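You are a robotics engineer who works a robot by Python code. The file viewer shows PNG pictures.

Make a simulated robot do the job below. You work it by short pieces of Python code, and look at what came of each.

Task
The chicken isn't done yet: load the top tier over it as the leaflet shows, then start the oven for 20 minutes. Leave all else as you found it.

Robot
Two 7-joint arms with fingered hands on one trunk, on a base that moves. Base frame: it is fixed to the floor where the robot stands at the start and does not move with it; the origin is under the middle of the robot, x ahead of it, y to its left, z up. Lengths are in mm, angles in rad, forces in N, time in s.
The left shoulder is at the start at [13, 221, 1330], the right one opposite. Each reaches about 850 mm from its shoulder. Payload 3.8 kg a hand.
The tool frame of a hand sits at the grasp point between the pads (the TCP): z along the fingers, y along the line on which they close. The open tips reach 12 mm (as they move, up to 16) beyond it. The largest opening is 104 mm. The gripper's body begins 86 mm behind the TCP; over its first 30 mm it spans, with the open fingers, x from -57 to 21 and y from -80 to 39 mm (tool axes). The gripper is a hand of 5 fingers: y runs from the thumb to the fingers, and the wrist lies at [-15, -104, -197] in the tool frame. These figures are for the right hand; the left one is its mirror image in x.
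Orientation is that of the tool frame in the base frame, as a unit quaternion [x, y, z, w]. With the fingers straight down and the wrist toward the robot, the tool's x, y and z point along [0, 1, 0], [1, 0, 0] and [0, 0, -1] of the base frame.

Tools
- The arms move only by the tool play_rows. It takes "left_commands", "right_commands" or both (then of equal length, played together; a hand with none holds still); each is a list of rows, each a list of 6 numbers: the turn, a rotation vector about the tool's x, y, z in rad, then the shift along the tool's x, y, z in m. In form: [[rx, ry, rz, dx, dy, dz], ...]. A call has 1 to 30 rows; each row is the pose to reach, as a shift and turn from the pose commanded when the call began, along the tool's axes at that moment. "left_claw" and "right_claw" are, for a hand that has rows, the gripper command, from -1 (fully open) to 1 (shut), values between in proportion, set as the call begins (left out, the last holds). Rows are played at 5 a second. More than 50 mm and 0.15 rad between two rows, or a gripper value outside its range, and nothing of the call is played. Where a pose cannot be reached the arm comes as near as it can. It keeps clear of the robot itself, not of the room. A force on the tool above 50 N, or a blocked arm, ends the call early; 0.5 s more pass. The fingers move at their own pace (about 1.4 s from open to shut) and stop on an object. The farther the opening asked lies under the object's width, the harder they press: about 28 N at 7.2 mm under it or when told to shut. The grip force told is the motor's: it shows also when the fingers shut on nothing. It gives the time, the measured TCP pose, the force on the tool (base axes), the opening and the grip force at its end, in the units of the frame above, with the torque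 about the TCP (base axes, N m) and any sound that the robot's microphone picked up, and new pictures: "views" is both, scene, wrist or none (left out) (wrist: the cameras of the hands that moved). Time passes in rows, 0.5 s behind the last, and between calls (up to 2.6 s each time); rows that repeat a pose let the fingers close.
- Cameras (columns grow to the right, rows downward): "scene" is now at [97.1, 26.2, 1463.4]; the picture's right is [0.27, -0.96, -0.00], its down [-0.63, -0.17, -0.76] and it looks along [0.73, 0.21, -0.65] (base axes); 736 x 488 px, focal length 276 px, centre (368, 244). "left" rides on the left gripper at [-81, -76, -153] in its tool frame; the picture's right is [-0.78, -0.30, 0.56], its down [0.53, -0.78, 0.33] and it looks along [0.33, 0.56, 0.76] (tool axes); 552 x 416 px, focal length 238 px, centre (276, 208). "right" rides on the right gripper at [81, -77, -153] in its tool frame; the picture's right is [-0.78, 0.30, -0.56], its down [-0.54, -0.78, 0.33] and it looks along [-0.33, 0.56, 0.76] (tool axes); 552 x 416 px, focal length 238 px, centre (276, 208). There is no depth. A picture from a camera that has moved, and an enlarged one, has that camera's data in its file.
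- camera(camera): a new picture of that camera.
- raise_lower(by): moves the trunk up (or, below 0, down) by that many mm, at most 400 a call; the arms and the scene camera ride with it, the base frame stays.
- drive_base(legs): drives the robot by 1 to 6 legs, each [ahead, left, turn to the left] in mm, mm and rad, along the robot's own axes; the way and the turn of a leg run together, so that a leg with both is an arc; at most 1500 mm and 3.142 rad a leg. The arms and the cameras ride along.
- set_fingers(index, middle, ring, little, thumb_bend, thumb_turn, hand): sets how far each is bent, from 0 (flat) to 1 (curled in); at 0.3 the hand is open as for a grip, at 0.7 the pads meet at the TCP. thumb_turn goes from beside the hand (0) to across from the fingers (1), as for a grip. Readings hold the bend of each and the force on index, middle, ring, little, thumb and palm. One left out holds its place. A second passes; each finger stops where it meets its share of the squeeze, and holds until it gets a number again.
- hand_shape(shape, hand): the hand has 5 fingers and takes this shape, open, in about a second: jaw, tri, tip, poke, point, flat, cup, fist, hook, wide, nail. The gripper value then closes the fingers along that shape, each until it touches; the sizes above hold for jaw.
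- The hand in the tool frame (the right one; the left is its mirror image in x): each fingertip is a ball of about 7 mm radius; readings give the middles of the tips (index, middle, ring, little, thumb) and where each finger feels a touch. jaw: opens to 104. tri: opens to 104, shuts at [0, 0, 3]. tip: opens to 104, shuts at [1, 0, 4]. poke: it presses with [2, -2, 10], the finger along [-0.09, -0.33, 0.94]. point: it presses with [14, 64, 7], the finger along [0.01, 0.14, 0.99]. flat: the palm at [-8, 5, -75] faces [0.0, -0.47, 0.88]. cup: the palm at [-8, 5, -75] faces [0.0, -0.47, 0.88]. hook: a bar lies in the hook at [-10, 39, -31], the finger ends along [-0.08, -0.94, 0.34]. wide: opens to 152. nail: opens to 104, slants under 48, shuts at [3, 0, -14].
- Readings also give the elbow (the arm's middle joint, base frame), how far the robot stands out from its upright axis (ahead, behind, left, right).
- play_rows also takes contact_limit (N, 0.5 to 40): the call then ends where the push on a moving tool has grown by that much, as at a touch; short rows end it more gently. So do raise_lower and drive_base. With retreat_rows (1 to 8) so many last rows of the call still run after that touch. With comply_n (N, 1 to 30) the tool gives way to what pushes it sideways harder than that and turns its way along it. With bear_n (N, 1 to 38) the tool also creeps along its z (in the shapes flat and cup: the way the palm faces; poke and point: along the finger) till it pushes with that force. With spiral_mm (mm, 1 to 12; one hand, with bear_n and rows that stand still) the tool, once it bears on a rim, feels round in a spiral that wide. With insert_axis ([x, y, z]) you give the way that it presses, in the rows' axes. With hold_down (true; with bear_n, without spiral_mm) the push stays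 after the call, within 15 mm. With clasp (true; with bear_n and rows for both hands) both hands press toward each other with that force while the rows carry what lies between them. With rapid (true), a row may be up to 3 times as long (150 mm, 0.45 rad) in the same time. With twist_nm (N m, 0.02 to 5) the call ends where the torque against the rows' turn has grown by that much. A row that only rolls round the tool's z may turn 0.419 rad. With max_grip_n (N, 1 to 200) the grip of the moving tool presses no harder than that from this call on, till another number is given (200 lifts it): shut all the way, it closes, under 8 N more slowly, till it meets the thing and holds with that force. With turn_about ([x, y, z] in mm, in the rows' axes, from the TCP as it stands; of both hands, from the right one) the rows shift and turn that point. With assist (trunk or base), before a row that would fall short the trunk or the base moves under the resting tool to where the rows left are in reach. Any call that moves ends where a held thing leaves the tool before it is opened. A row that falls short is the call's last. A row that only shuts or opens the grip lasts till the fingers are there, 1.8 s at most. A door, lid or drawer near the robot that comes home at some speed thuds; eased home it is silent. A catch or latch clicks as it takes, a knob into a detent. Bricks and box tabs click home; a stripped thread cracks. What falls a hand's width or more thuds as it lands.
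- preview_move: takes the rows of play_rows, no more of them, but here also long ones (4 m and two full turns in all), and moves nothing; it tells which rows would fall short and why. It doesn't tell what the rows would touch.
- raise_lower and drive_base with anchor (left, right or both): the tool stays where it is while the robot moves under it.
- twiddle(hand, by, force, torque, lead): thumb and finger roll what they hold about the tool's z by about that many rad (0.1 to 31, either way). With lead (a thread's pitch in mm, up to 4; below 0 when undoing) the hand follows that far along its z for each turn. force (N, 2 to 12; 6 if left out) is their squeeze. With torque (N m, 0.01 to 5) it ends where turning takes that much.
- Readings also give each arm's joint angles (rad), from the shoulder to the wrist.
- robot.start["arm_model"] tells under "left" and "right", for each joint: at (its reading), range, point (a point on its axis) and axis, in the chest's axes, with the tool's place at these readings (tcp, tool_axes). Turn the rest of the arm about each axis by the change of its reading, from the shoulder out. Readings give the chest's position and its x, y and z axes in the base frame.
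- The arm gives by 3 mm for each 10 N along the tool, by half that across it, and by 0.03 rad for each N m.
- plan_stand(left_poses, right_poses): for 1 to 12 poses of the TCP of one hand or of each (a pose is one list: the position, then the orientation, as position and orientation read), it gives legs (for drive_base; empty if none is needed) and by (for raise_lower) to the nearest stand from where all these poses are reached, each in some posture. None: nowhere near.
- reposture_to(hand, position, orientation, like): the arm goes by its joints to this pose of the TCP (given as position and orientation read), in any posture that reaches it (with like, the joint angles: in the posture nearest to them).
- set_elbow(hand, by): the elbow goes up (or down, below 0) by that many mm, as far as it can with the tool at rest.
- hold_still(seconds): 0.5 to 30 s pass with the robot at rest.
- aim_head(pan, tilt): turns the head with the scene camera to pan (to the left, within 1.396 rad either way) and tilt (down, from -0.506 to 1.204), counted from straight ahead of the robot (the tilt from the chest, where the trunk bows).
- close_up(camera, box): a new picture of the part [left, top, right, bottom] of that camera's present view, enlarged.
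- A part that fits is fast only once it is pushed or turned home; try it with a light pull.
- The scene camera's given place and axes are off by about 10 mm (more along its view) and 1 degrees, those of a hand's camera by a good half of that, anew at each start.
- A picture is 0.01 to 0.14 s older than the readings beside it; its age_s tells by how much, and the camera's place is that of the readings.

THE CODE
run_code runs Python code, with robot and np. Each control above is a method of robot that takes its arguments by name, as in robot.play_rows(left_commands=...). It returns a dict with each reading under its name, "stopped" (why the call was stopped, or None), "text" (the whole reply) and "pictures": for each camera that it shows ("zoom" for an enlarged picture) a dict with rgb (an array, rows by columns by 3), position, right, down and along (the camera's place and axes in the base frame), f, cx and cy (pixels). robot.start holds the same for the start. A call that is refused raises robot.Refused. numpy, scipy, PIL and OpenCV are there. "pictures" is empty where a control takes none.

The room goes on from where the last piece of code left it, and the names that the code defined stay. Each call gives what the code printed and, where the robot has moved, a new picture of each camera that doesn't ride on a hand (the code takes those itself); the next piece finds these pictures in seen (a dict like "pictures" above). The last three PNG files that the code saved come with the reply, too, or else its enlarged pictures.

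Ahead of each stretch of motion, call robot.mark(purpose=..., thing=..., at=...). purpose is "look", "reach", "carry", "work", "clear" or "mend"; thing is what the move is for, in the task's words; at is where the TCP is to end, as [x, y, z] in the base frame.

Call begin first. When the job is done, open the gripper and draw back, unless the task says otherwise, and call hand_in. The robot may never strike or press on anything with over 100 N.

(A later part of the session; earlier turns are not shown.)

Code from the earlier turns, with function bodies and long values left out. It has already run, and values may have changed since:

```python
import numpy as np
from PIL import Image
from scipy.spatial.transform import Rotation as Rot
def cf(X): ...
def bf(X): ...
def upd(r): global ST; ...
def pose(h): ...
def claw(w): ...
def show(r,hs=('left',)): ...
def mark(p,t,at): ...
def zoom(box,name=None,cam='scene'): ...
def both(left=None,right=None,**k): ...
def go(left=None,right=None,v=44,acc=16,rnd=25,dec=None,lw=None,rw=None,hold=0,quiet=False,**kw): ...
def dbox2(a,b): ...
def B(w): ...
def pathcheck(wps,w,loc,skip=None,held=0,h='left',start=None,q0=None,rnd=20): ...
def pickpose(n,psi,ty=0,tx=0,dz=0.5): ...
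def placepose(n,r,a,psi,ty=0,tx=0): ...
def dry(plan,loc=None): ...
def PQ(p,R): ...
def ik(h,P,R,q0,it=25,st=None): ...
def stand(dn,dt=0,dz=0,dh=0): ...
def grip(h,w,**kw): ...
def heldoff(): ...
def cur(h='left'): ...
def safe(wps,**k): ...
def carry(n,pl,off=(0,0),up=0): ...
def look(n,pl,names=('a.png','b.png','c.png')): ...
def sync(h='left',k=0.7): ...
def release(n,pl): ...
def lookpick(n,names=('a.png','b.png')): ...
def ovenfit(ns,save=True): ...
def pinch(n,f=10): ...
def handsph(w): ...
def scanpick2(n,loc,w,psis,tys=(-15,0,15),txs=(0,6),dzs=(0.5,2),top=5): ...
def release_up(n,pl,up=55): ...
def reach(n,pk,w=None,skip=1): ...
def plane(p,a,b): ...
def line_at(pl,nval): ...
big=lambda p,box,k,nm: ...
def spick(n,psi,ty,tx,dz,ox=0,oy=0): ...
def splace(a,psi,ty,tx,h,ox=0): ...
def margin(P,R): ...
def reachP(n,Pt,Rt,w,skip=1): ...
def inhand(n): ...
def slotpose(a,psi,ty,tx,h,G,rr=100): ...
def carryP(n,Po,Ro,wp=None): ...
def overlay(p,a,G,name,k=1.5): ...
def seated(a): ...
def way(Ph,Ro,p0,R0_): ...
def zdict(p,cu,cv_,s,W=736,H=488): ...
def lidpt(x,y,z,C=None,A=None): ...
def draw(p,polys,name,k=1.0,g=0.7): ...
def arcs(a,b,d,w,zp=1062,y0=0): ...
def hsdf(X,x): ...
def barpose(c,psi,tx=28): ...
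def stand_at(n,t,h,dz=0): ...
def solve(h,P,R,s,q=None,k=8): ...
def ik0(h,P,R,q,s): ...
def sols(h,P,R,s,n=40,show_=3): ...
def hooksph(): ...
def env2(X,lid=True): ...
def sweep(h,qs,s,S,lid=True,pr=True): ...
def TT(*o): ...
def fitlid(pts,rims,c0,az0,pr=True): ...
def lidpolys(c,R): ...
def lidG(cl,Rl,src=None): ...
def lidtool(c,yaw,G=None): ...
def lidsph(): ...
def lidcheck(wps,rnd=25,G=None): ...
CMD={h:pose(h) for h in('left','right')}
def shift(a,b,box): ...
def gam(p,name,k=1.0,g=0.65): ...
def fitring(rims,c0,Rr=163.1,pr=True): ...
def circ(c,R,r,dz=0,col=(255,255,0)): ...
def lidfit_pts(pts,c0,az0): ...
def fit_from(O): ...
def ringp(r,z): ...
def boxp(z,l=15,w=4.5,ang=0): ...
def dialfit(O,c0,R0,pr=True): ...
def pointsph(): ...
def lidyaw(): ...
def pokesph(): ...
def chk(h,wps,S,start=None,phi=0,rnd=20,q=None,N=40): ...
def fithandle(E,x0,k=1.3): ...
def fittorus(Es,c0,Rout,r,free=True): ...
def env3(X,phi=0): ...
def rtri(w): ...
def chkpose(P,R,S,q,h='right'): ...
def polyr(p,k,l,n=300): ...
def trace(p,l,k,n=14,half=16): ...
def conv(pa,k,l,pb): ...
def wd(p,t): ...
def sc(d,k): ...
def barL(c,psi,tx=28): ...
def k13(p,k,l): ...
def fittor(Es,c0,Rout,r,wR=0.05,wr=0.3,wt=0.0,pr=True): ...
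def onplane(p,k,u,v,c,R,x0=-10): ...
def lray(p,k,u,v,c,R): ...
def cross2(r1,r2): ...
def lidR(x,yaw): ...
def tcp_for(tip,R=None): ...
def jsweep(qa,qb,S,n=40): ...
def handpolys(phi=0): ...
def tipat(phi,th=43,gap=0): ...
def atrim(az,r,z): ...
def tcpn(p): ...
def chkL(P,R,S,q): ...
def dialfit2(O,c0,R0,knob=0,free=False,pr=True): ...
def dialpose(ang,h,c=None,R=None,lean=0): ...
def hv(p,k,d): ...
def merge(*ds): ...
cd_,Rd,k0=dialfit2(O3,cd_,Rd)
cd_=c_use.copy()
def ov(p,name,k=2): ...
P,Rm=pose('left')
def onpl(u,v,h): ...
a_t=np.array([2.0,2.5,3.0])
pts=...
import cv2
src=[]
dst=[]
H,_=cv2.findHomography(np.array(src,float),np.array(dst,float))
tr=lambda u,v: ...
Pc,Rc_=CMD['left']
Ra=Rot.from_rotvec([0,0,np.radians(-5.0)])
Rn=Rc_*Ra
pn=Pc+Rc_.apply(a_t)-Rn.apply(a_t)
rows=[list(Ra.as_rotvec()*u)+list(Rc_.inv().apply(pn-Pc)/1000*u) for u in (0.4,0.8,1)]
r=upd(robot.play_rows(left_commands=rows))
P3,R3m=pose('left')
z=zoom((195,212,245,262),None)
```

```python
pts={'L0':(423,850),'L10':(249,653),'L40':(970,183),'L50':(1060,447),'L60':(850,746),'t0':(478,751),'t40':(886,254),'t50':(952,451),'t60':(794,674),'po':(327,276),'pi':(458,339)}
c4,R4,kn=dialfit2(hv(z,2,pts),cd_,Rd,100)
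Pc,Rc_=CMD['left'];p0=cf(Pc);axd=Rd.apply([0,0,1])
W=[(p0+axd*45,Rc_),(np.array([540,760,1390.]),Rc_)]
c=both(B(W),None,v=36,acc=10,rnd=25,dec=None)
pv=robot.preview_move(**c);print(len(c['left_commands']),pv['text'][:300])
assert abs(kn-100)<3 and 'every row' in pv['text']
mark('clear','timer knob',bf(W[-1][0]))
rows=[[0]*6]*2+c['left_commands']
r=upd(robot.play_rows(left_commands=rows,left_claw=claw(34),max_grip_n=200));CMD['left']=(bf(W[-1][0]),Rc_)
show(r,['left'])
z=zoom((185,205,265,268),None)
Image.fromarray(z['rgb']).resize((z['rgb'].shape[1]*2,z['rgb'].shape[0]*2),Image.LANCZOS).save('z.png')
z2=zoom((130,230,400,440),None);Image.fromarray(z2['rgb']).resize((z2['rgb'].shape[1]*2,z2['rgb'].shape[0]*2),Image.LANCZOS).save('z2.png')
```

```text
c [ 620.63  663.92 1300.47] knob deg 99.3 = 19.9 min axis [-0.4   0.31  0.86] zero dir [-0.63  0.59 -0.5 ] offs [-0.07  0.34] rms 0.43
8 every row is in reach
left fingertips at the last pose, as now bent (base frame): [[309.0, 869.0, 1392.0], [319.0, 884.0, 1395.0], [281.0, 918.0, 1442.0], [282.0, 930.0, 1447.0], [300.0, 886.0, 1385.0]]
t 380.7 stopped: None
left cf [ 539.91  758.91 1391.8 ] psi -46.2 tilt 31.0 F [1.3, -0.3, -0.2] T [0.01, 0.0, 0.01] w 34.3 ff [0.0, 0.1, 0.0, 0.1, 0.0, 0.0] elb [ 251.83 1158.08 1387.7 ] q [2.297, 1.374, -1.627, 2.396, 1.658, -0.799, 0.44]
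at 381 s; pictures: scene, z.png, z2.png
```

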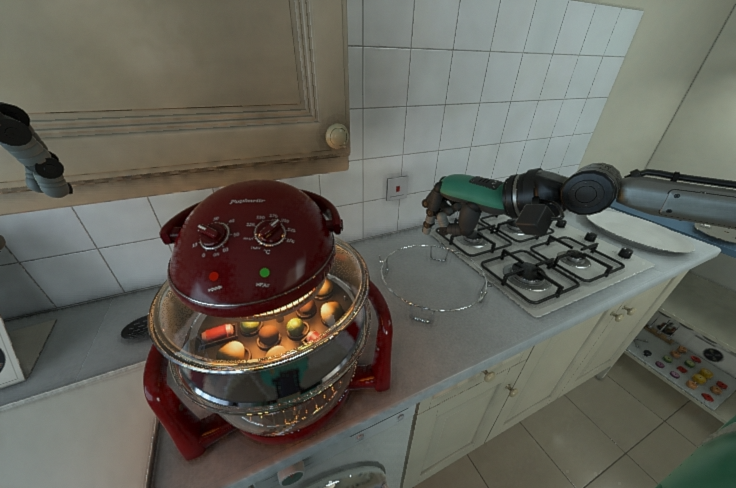

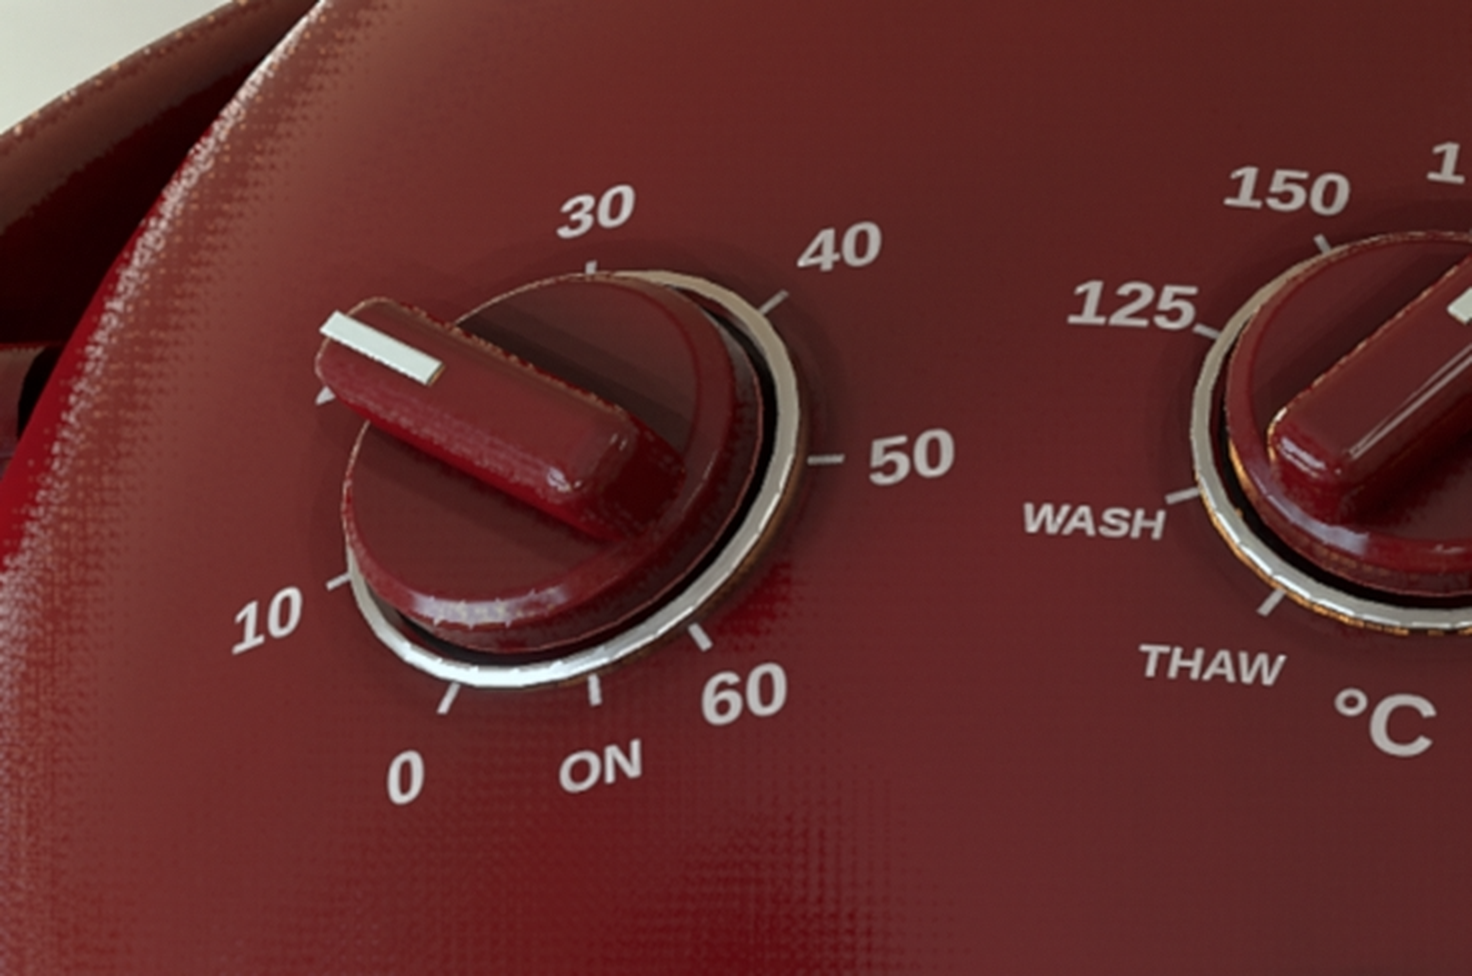

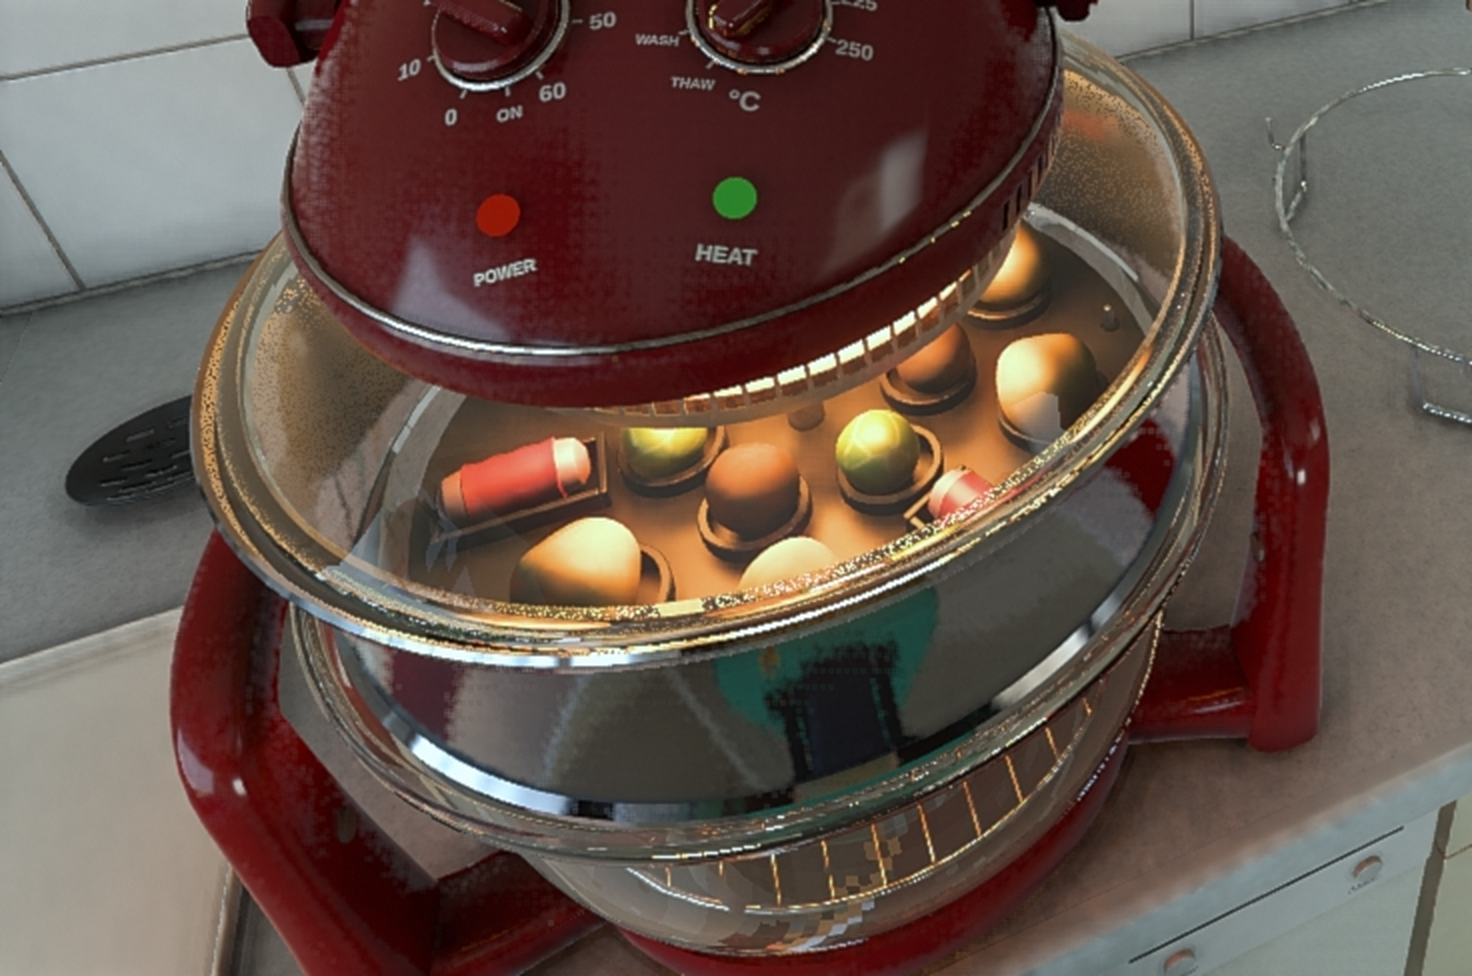

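```python
pts={'L0':(405,777),'L10':(266,620),'L30':(596,211),'L40':(840,247),'L50':(912,457),'L60':(745,694),'t0':(450,698),'t40':(775,301),'t50':(826,460),'t60':(700,637),'po':(329,323),'pi':(434,371)}
c4,R4,kn=dialfit2(hv(z,2,pts),cd_,Rd,100)
pr,Rr=CMD['right'];pl_,Rl=CMD['left']
print(cf(pr),cf(pose('right')[0]))
WL=[(bf(np.array([500,800,1370.])),Rl)];WR=[(bf(np.array([545,335,1255.])),Rr)]
c=both(WL,WR,v=30,acc=10,rnd=25,dec=None)
pv=robot.preview_move(**c);print(pv['text'][:200])
assert 'every row' in pv['text']
mark('clear','oven',WL[-1][0])
r=go(left=WL,right=WR,v=30,acc=10,lw=104,rw=104)
print(r['right_shape'],r['right_grip_width'])
if r['right_grip_width']<50:
    mark('clear','oven',WR[-1][0])
    r=upd(robot.hand_shape(shape='jaw',hand='right'));print(r['right_shape'],r['right_grip_width'],r['right_ft_force'])
z=zoom((140,160,410,340),None);Image.fromarray(z['rgb']).resize((z['rgb'].shape[1]*2,z['rgb'].shape[0]*2),Image.LANCZOS).save('z.png')
for h in ('left','right'):
    p=robot.camera(camera=h)['pictures'][h];Image.fromarray(p['rgb']).resize((1104,832),Image.LANCZOS).save(h+'.png')
```

```text
c [ 620.43  663.86 1299.8 ] knob deg 98.6 = 19.7 min axis [-0.42  0.3   0.85] zero dir [-0.62  0.59 -0.52] offs [-0.51 -0.66] rms 0.42
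[ 630.  345. 1240.] [ 629.09  345.34 1240.3 ]
left hand would fall short: row 5, 6 (row 5: joint 4 at its end (1 is at the shoulder); short by 6.0 mm and 0.0 rad; the last pose is in reach with the trunk moved by -50.0 mm; with assist the robot l
Traceback (most recent call last):
  File "code231", line 8, in <module>
    assert 'every row' in pv['text']
           ^^^^^^^^^^^^^^^^^^^^^^^^^
AssertionError
at 381 s; pictures: scene
```

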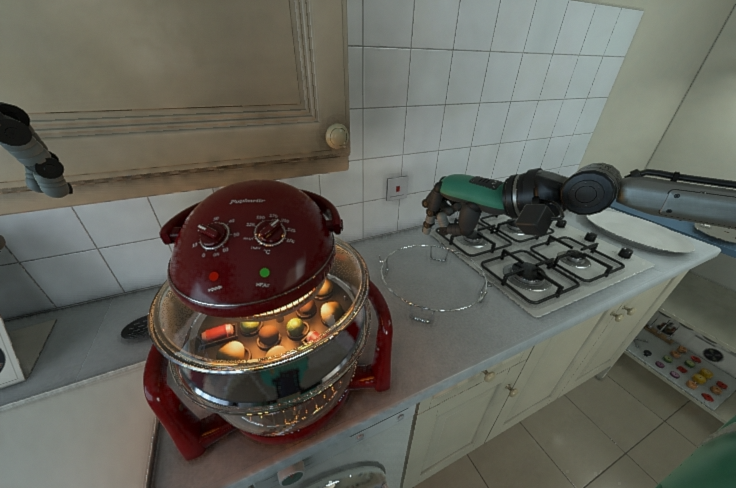

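```python
for tl,tr_ in (([545,830,1400.],[560,330,1255.]),([565,830,1400.],[580,320,1260.])):
    WL=[(bf(np.array(tl)),Rl)];WR=[(bf(np.array(tr_)),Rr)]
    c=both(WL,WR,v=30,acc=10,rnd=25,dec=None)
    pv=robot.preview_move(**c);print(pv['text'][:200])
    if 'would fall short' not in pv['text']: break
assert 'would fall short' not in pv['text']
mark('clear','oven',WL[-1][0])
r=go(left=WL,right=WR,v=30,acc=10,lw=104,rw=104)
print(r['right_shape'],r['right_grip_width'])
if r['right_grip_width']<50:
    mark('clear','oven',WR[-1][0])
    r=upd(robot.hand_shape(shape='jaw',hand='right'));print(r['right_shape'],r['right_grip_width'],r['right_ft_force'])
z=zoom((120,160,420,470),None);Image.fromarray(z['rgb']).resize((z['rgb'].shape[1]*2,z['rgb'].shape[0]*2),Image.LANCZOS).save('z.png')
for h in ('left','right'):
    p=robot.camera(camera=h)['pictures'][h];Image.fromarray(p['rgb']).resize((1104,832),Image.LANCZOS).save(h+'.png')
```

```text
every row is in reach
left fingertips at the last pose, as now bent (base frame): [[304.0, 932.0, 1409.0], [312.0, 947.0, 1410.0], [268.0, 986.0, 1446.0], [269.0, 998.0, 1452.0], [271.0, 961.0, 1385.0
left err [0.11 0.56 0.5 ] ang 0.007
right err [-2.75  0.16 -1.6 ] ang 0.008
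t 382.4 stopped: None
left cf [ 545.11  830.56 1400.5 ] psi -46.4 tilt 30.9 F [0.9, 0.0, 0.7] T [0.03, -0.01, 0.01] w 103.4 ff [0.0, 0.0, 0.1, 0.0, 0.0, 0.0] elb [ 210.88 1173.71 1357.3 ] q [2.264, 1.559, -1.576, 2.318, 1.897, -0.874, 0.098]
right cf [ 557.25  330.16 1253.4 ] psi 24.7 tilt 29.7 F [-0.3, 0.2, -0.4] T [0.01, -0.03, -0.04] w 0.0 ff [0.0, 0.1, 0.0, 0.0, 0.1, 0.1] elb [  71.21  173.44 1387.  ] q [1.215, 2.107, -1.164, 2.365, 2.14, -0.367, -0.412]
poke 0.0
jaw 96.9 [0.4, 0.2, 0.0]
at 383 s; pictures: scene, z.png, left.png, right.png
```

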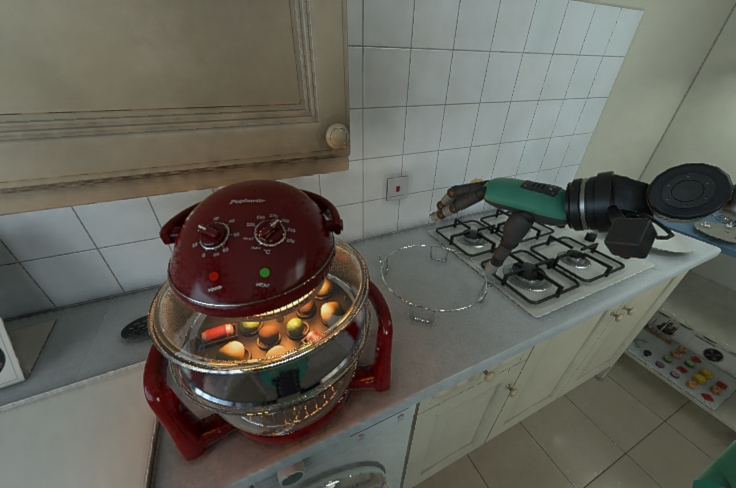

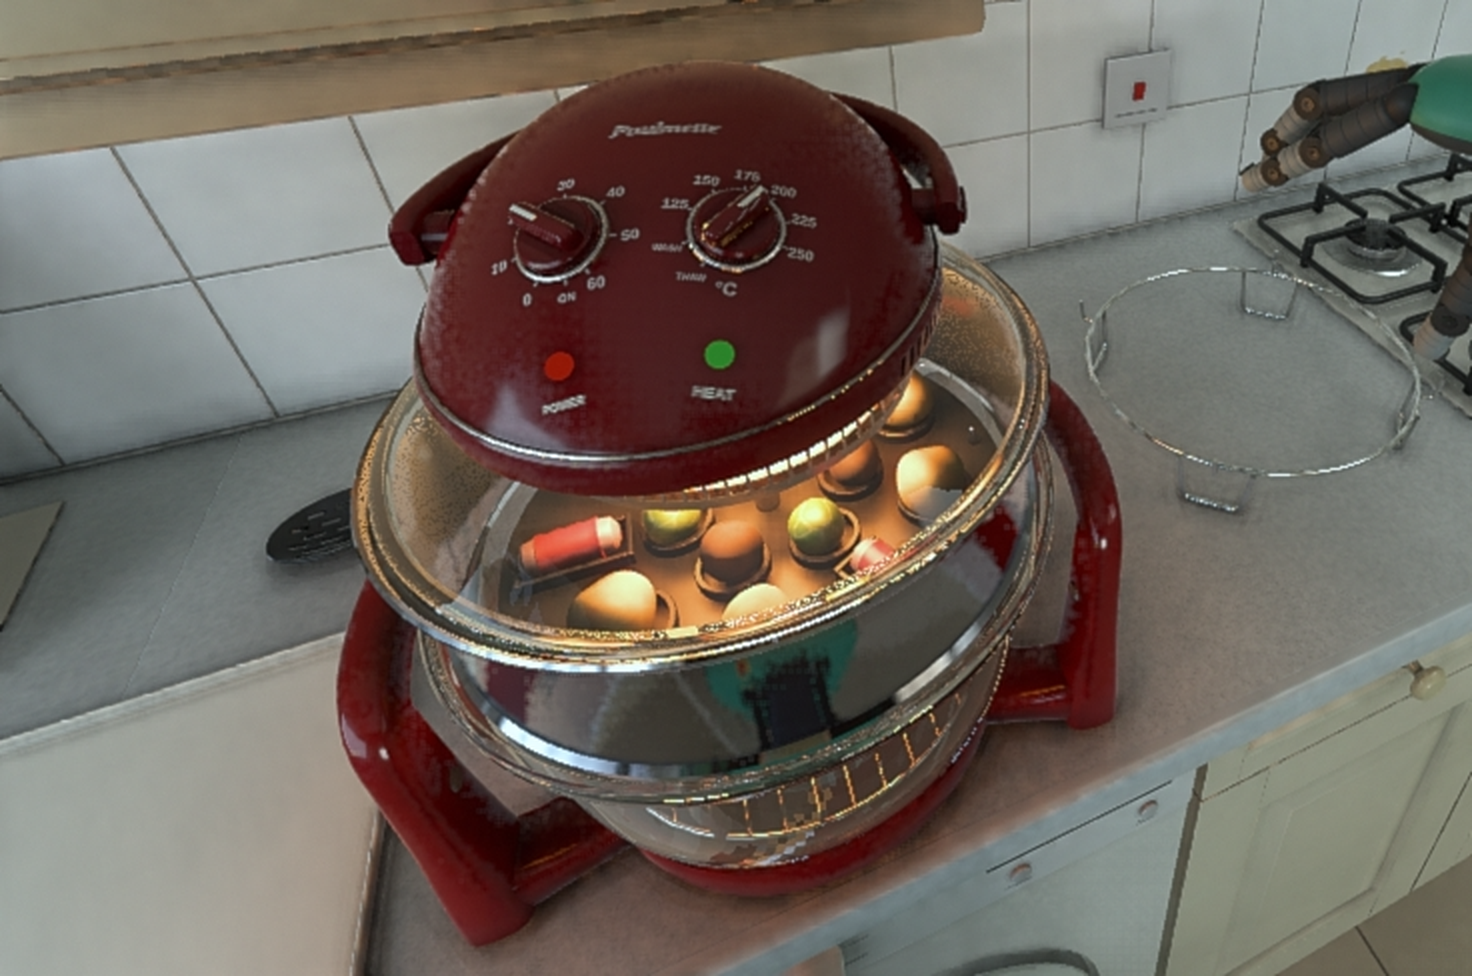

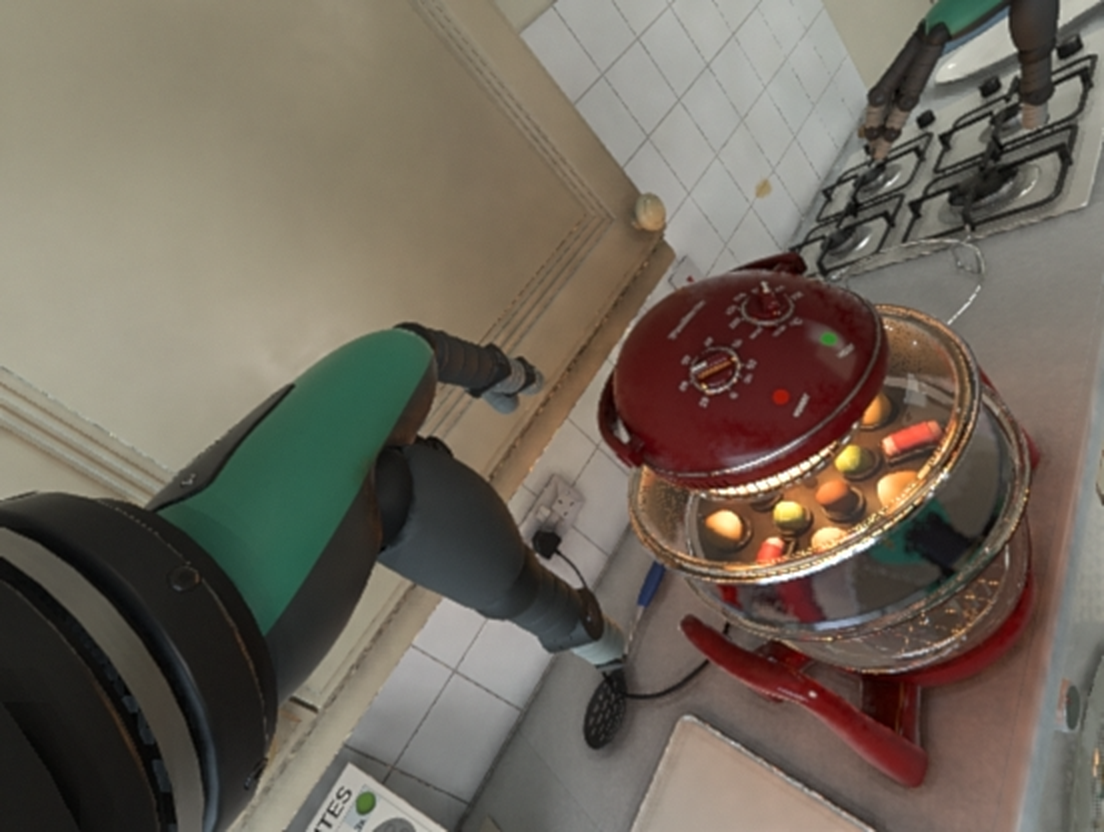

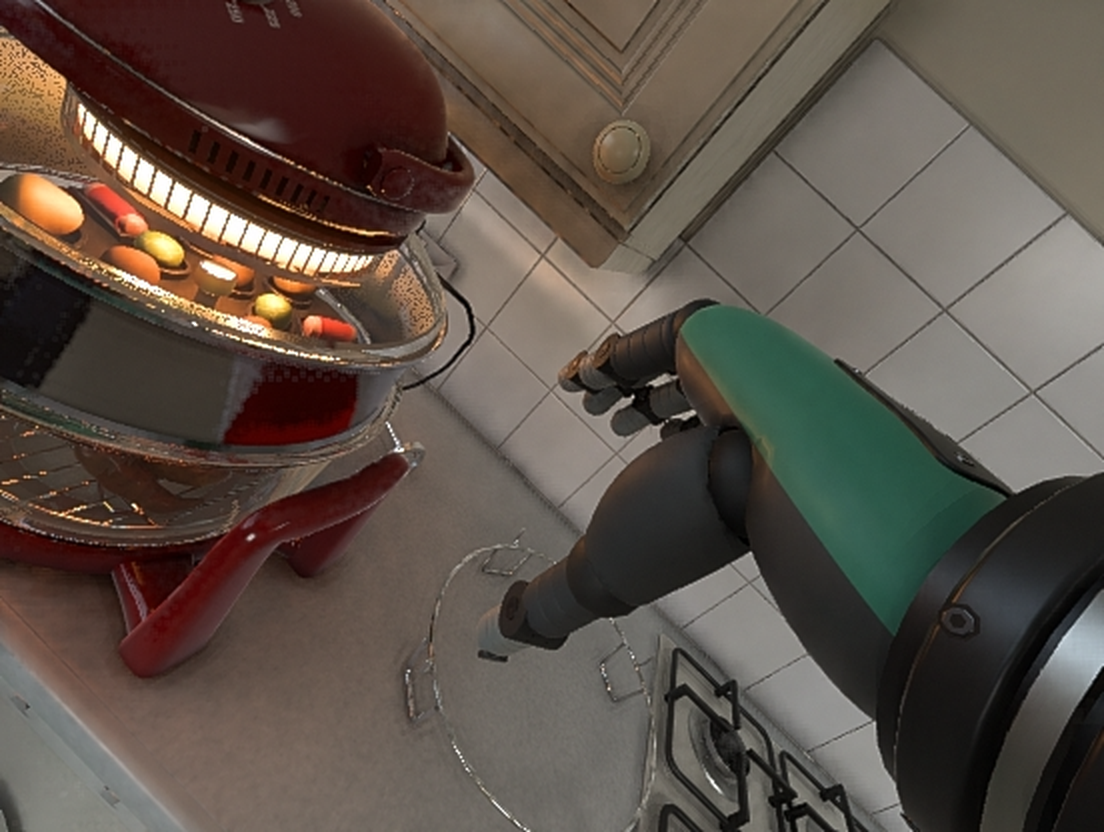

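Request:
hand_in()

```text
Handed in.
```

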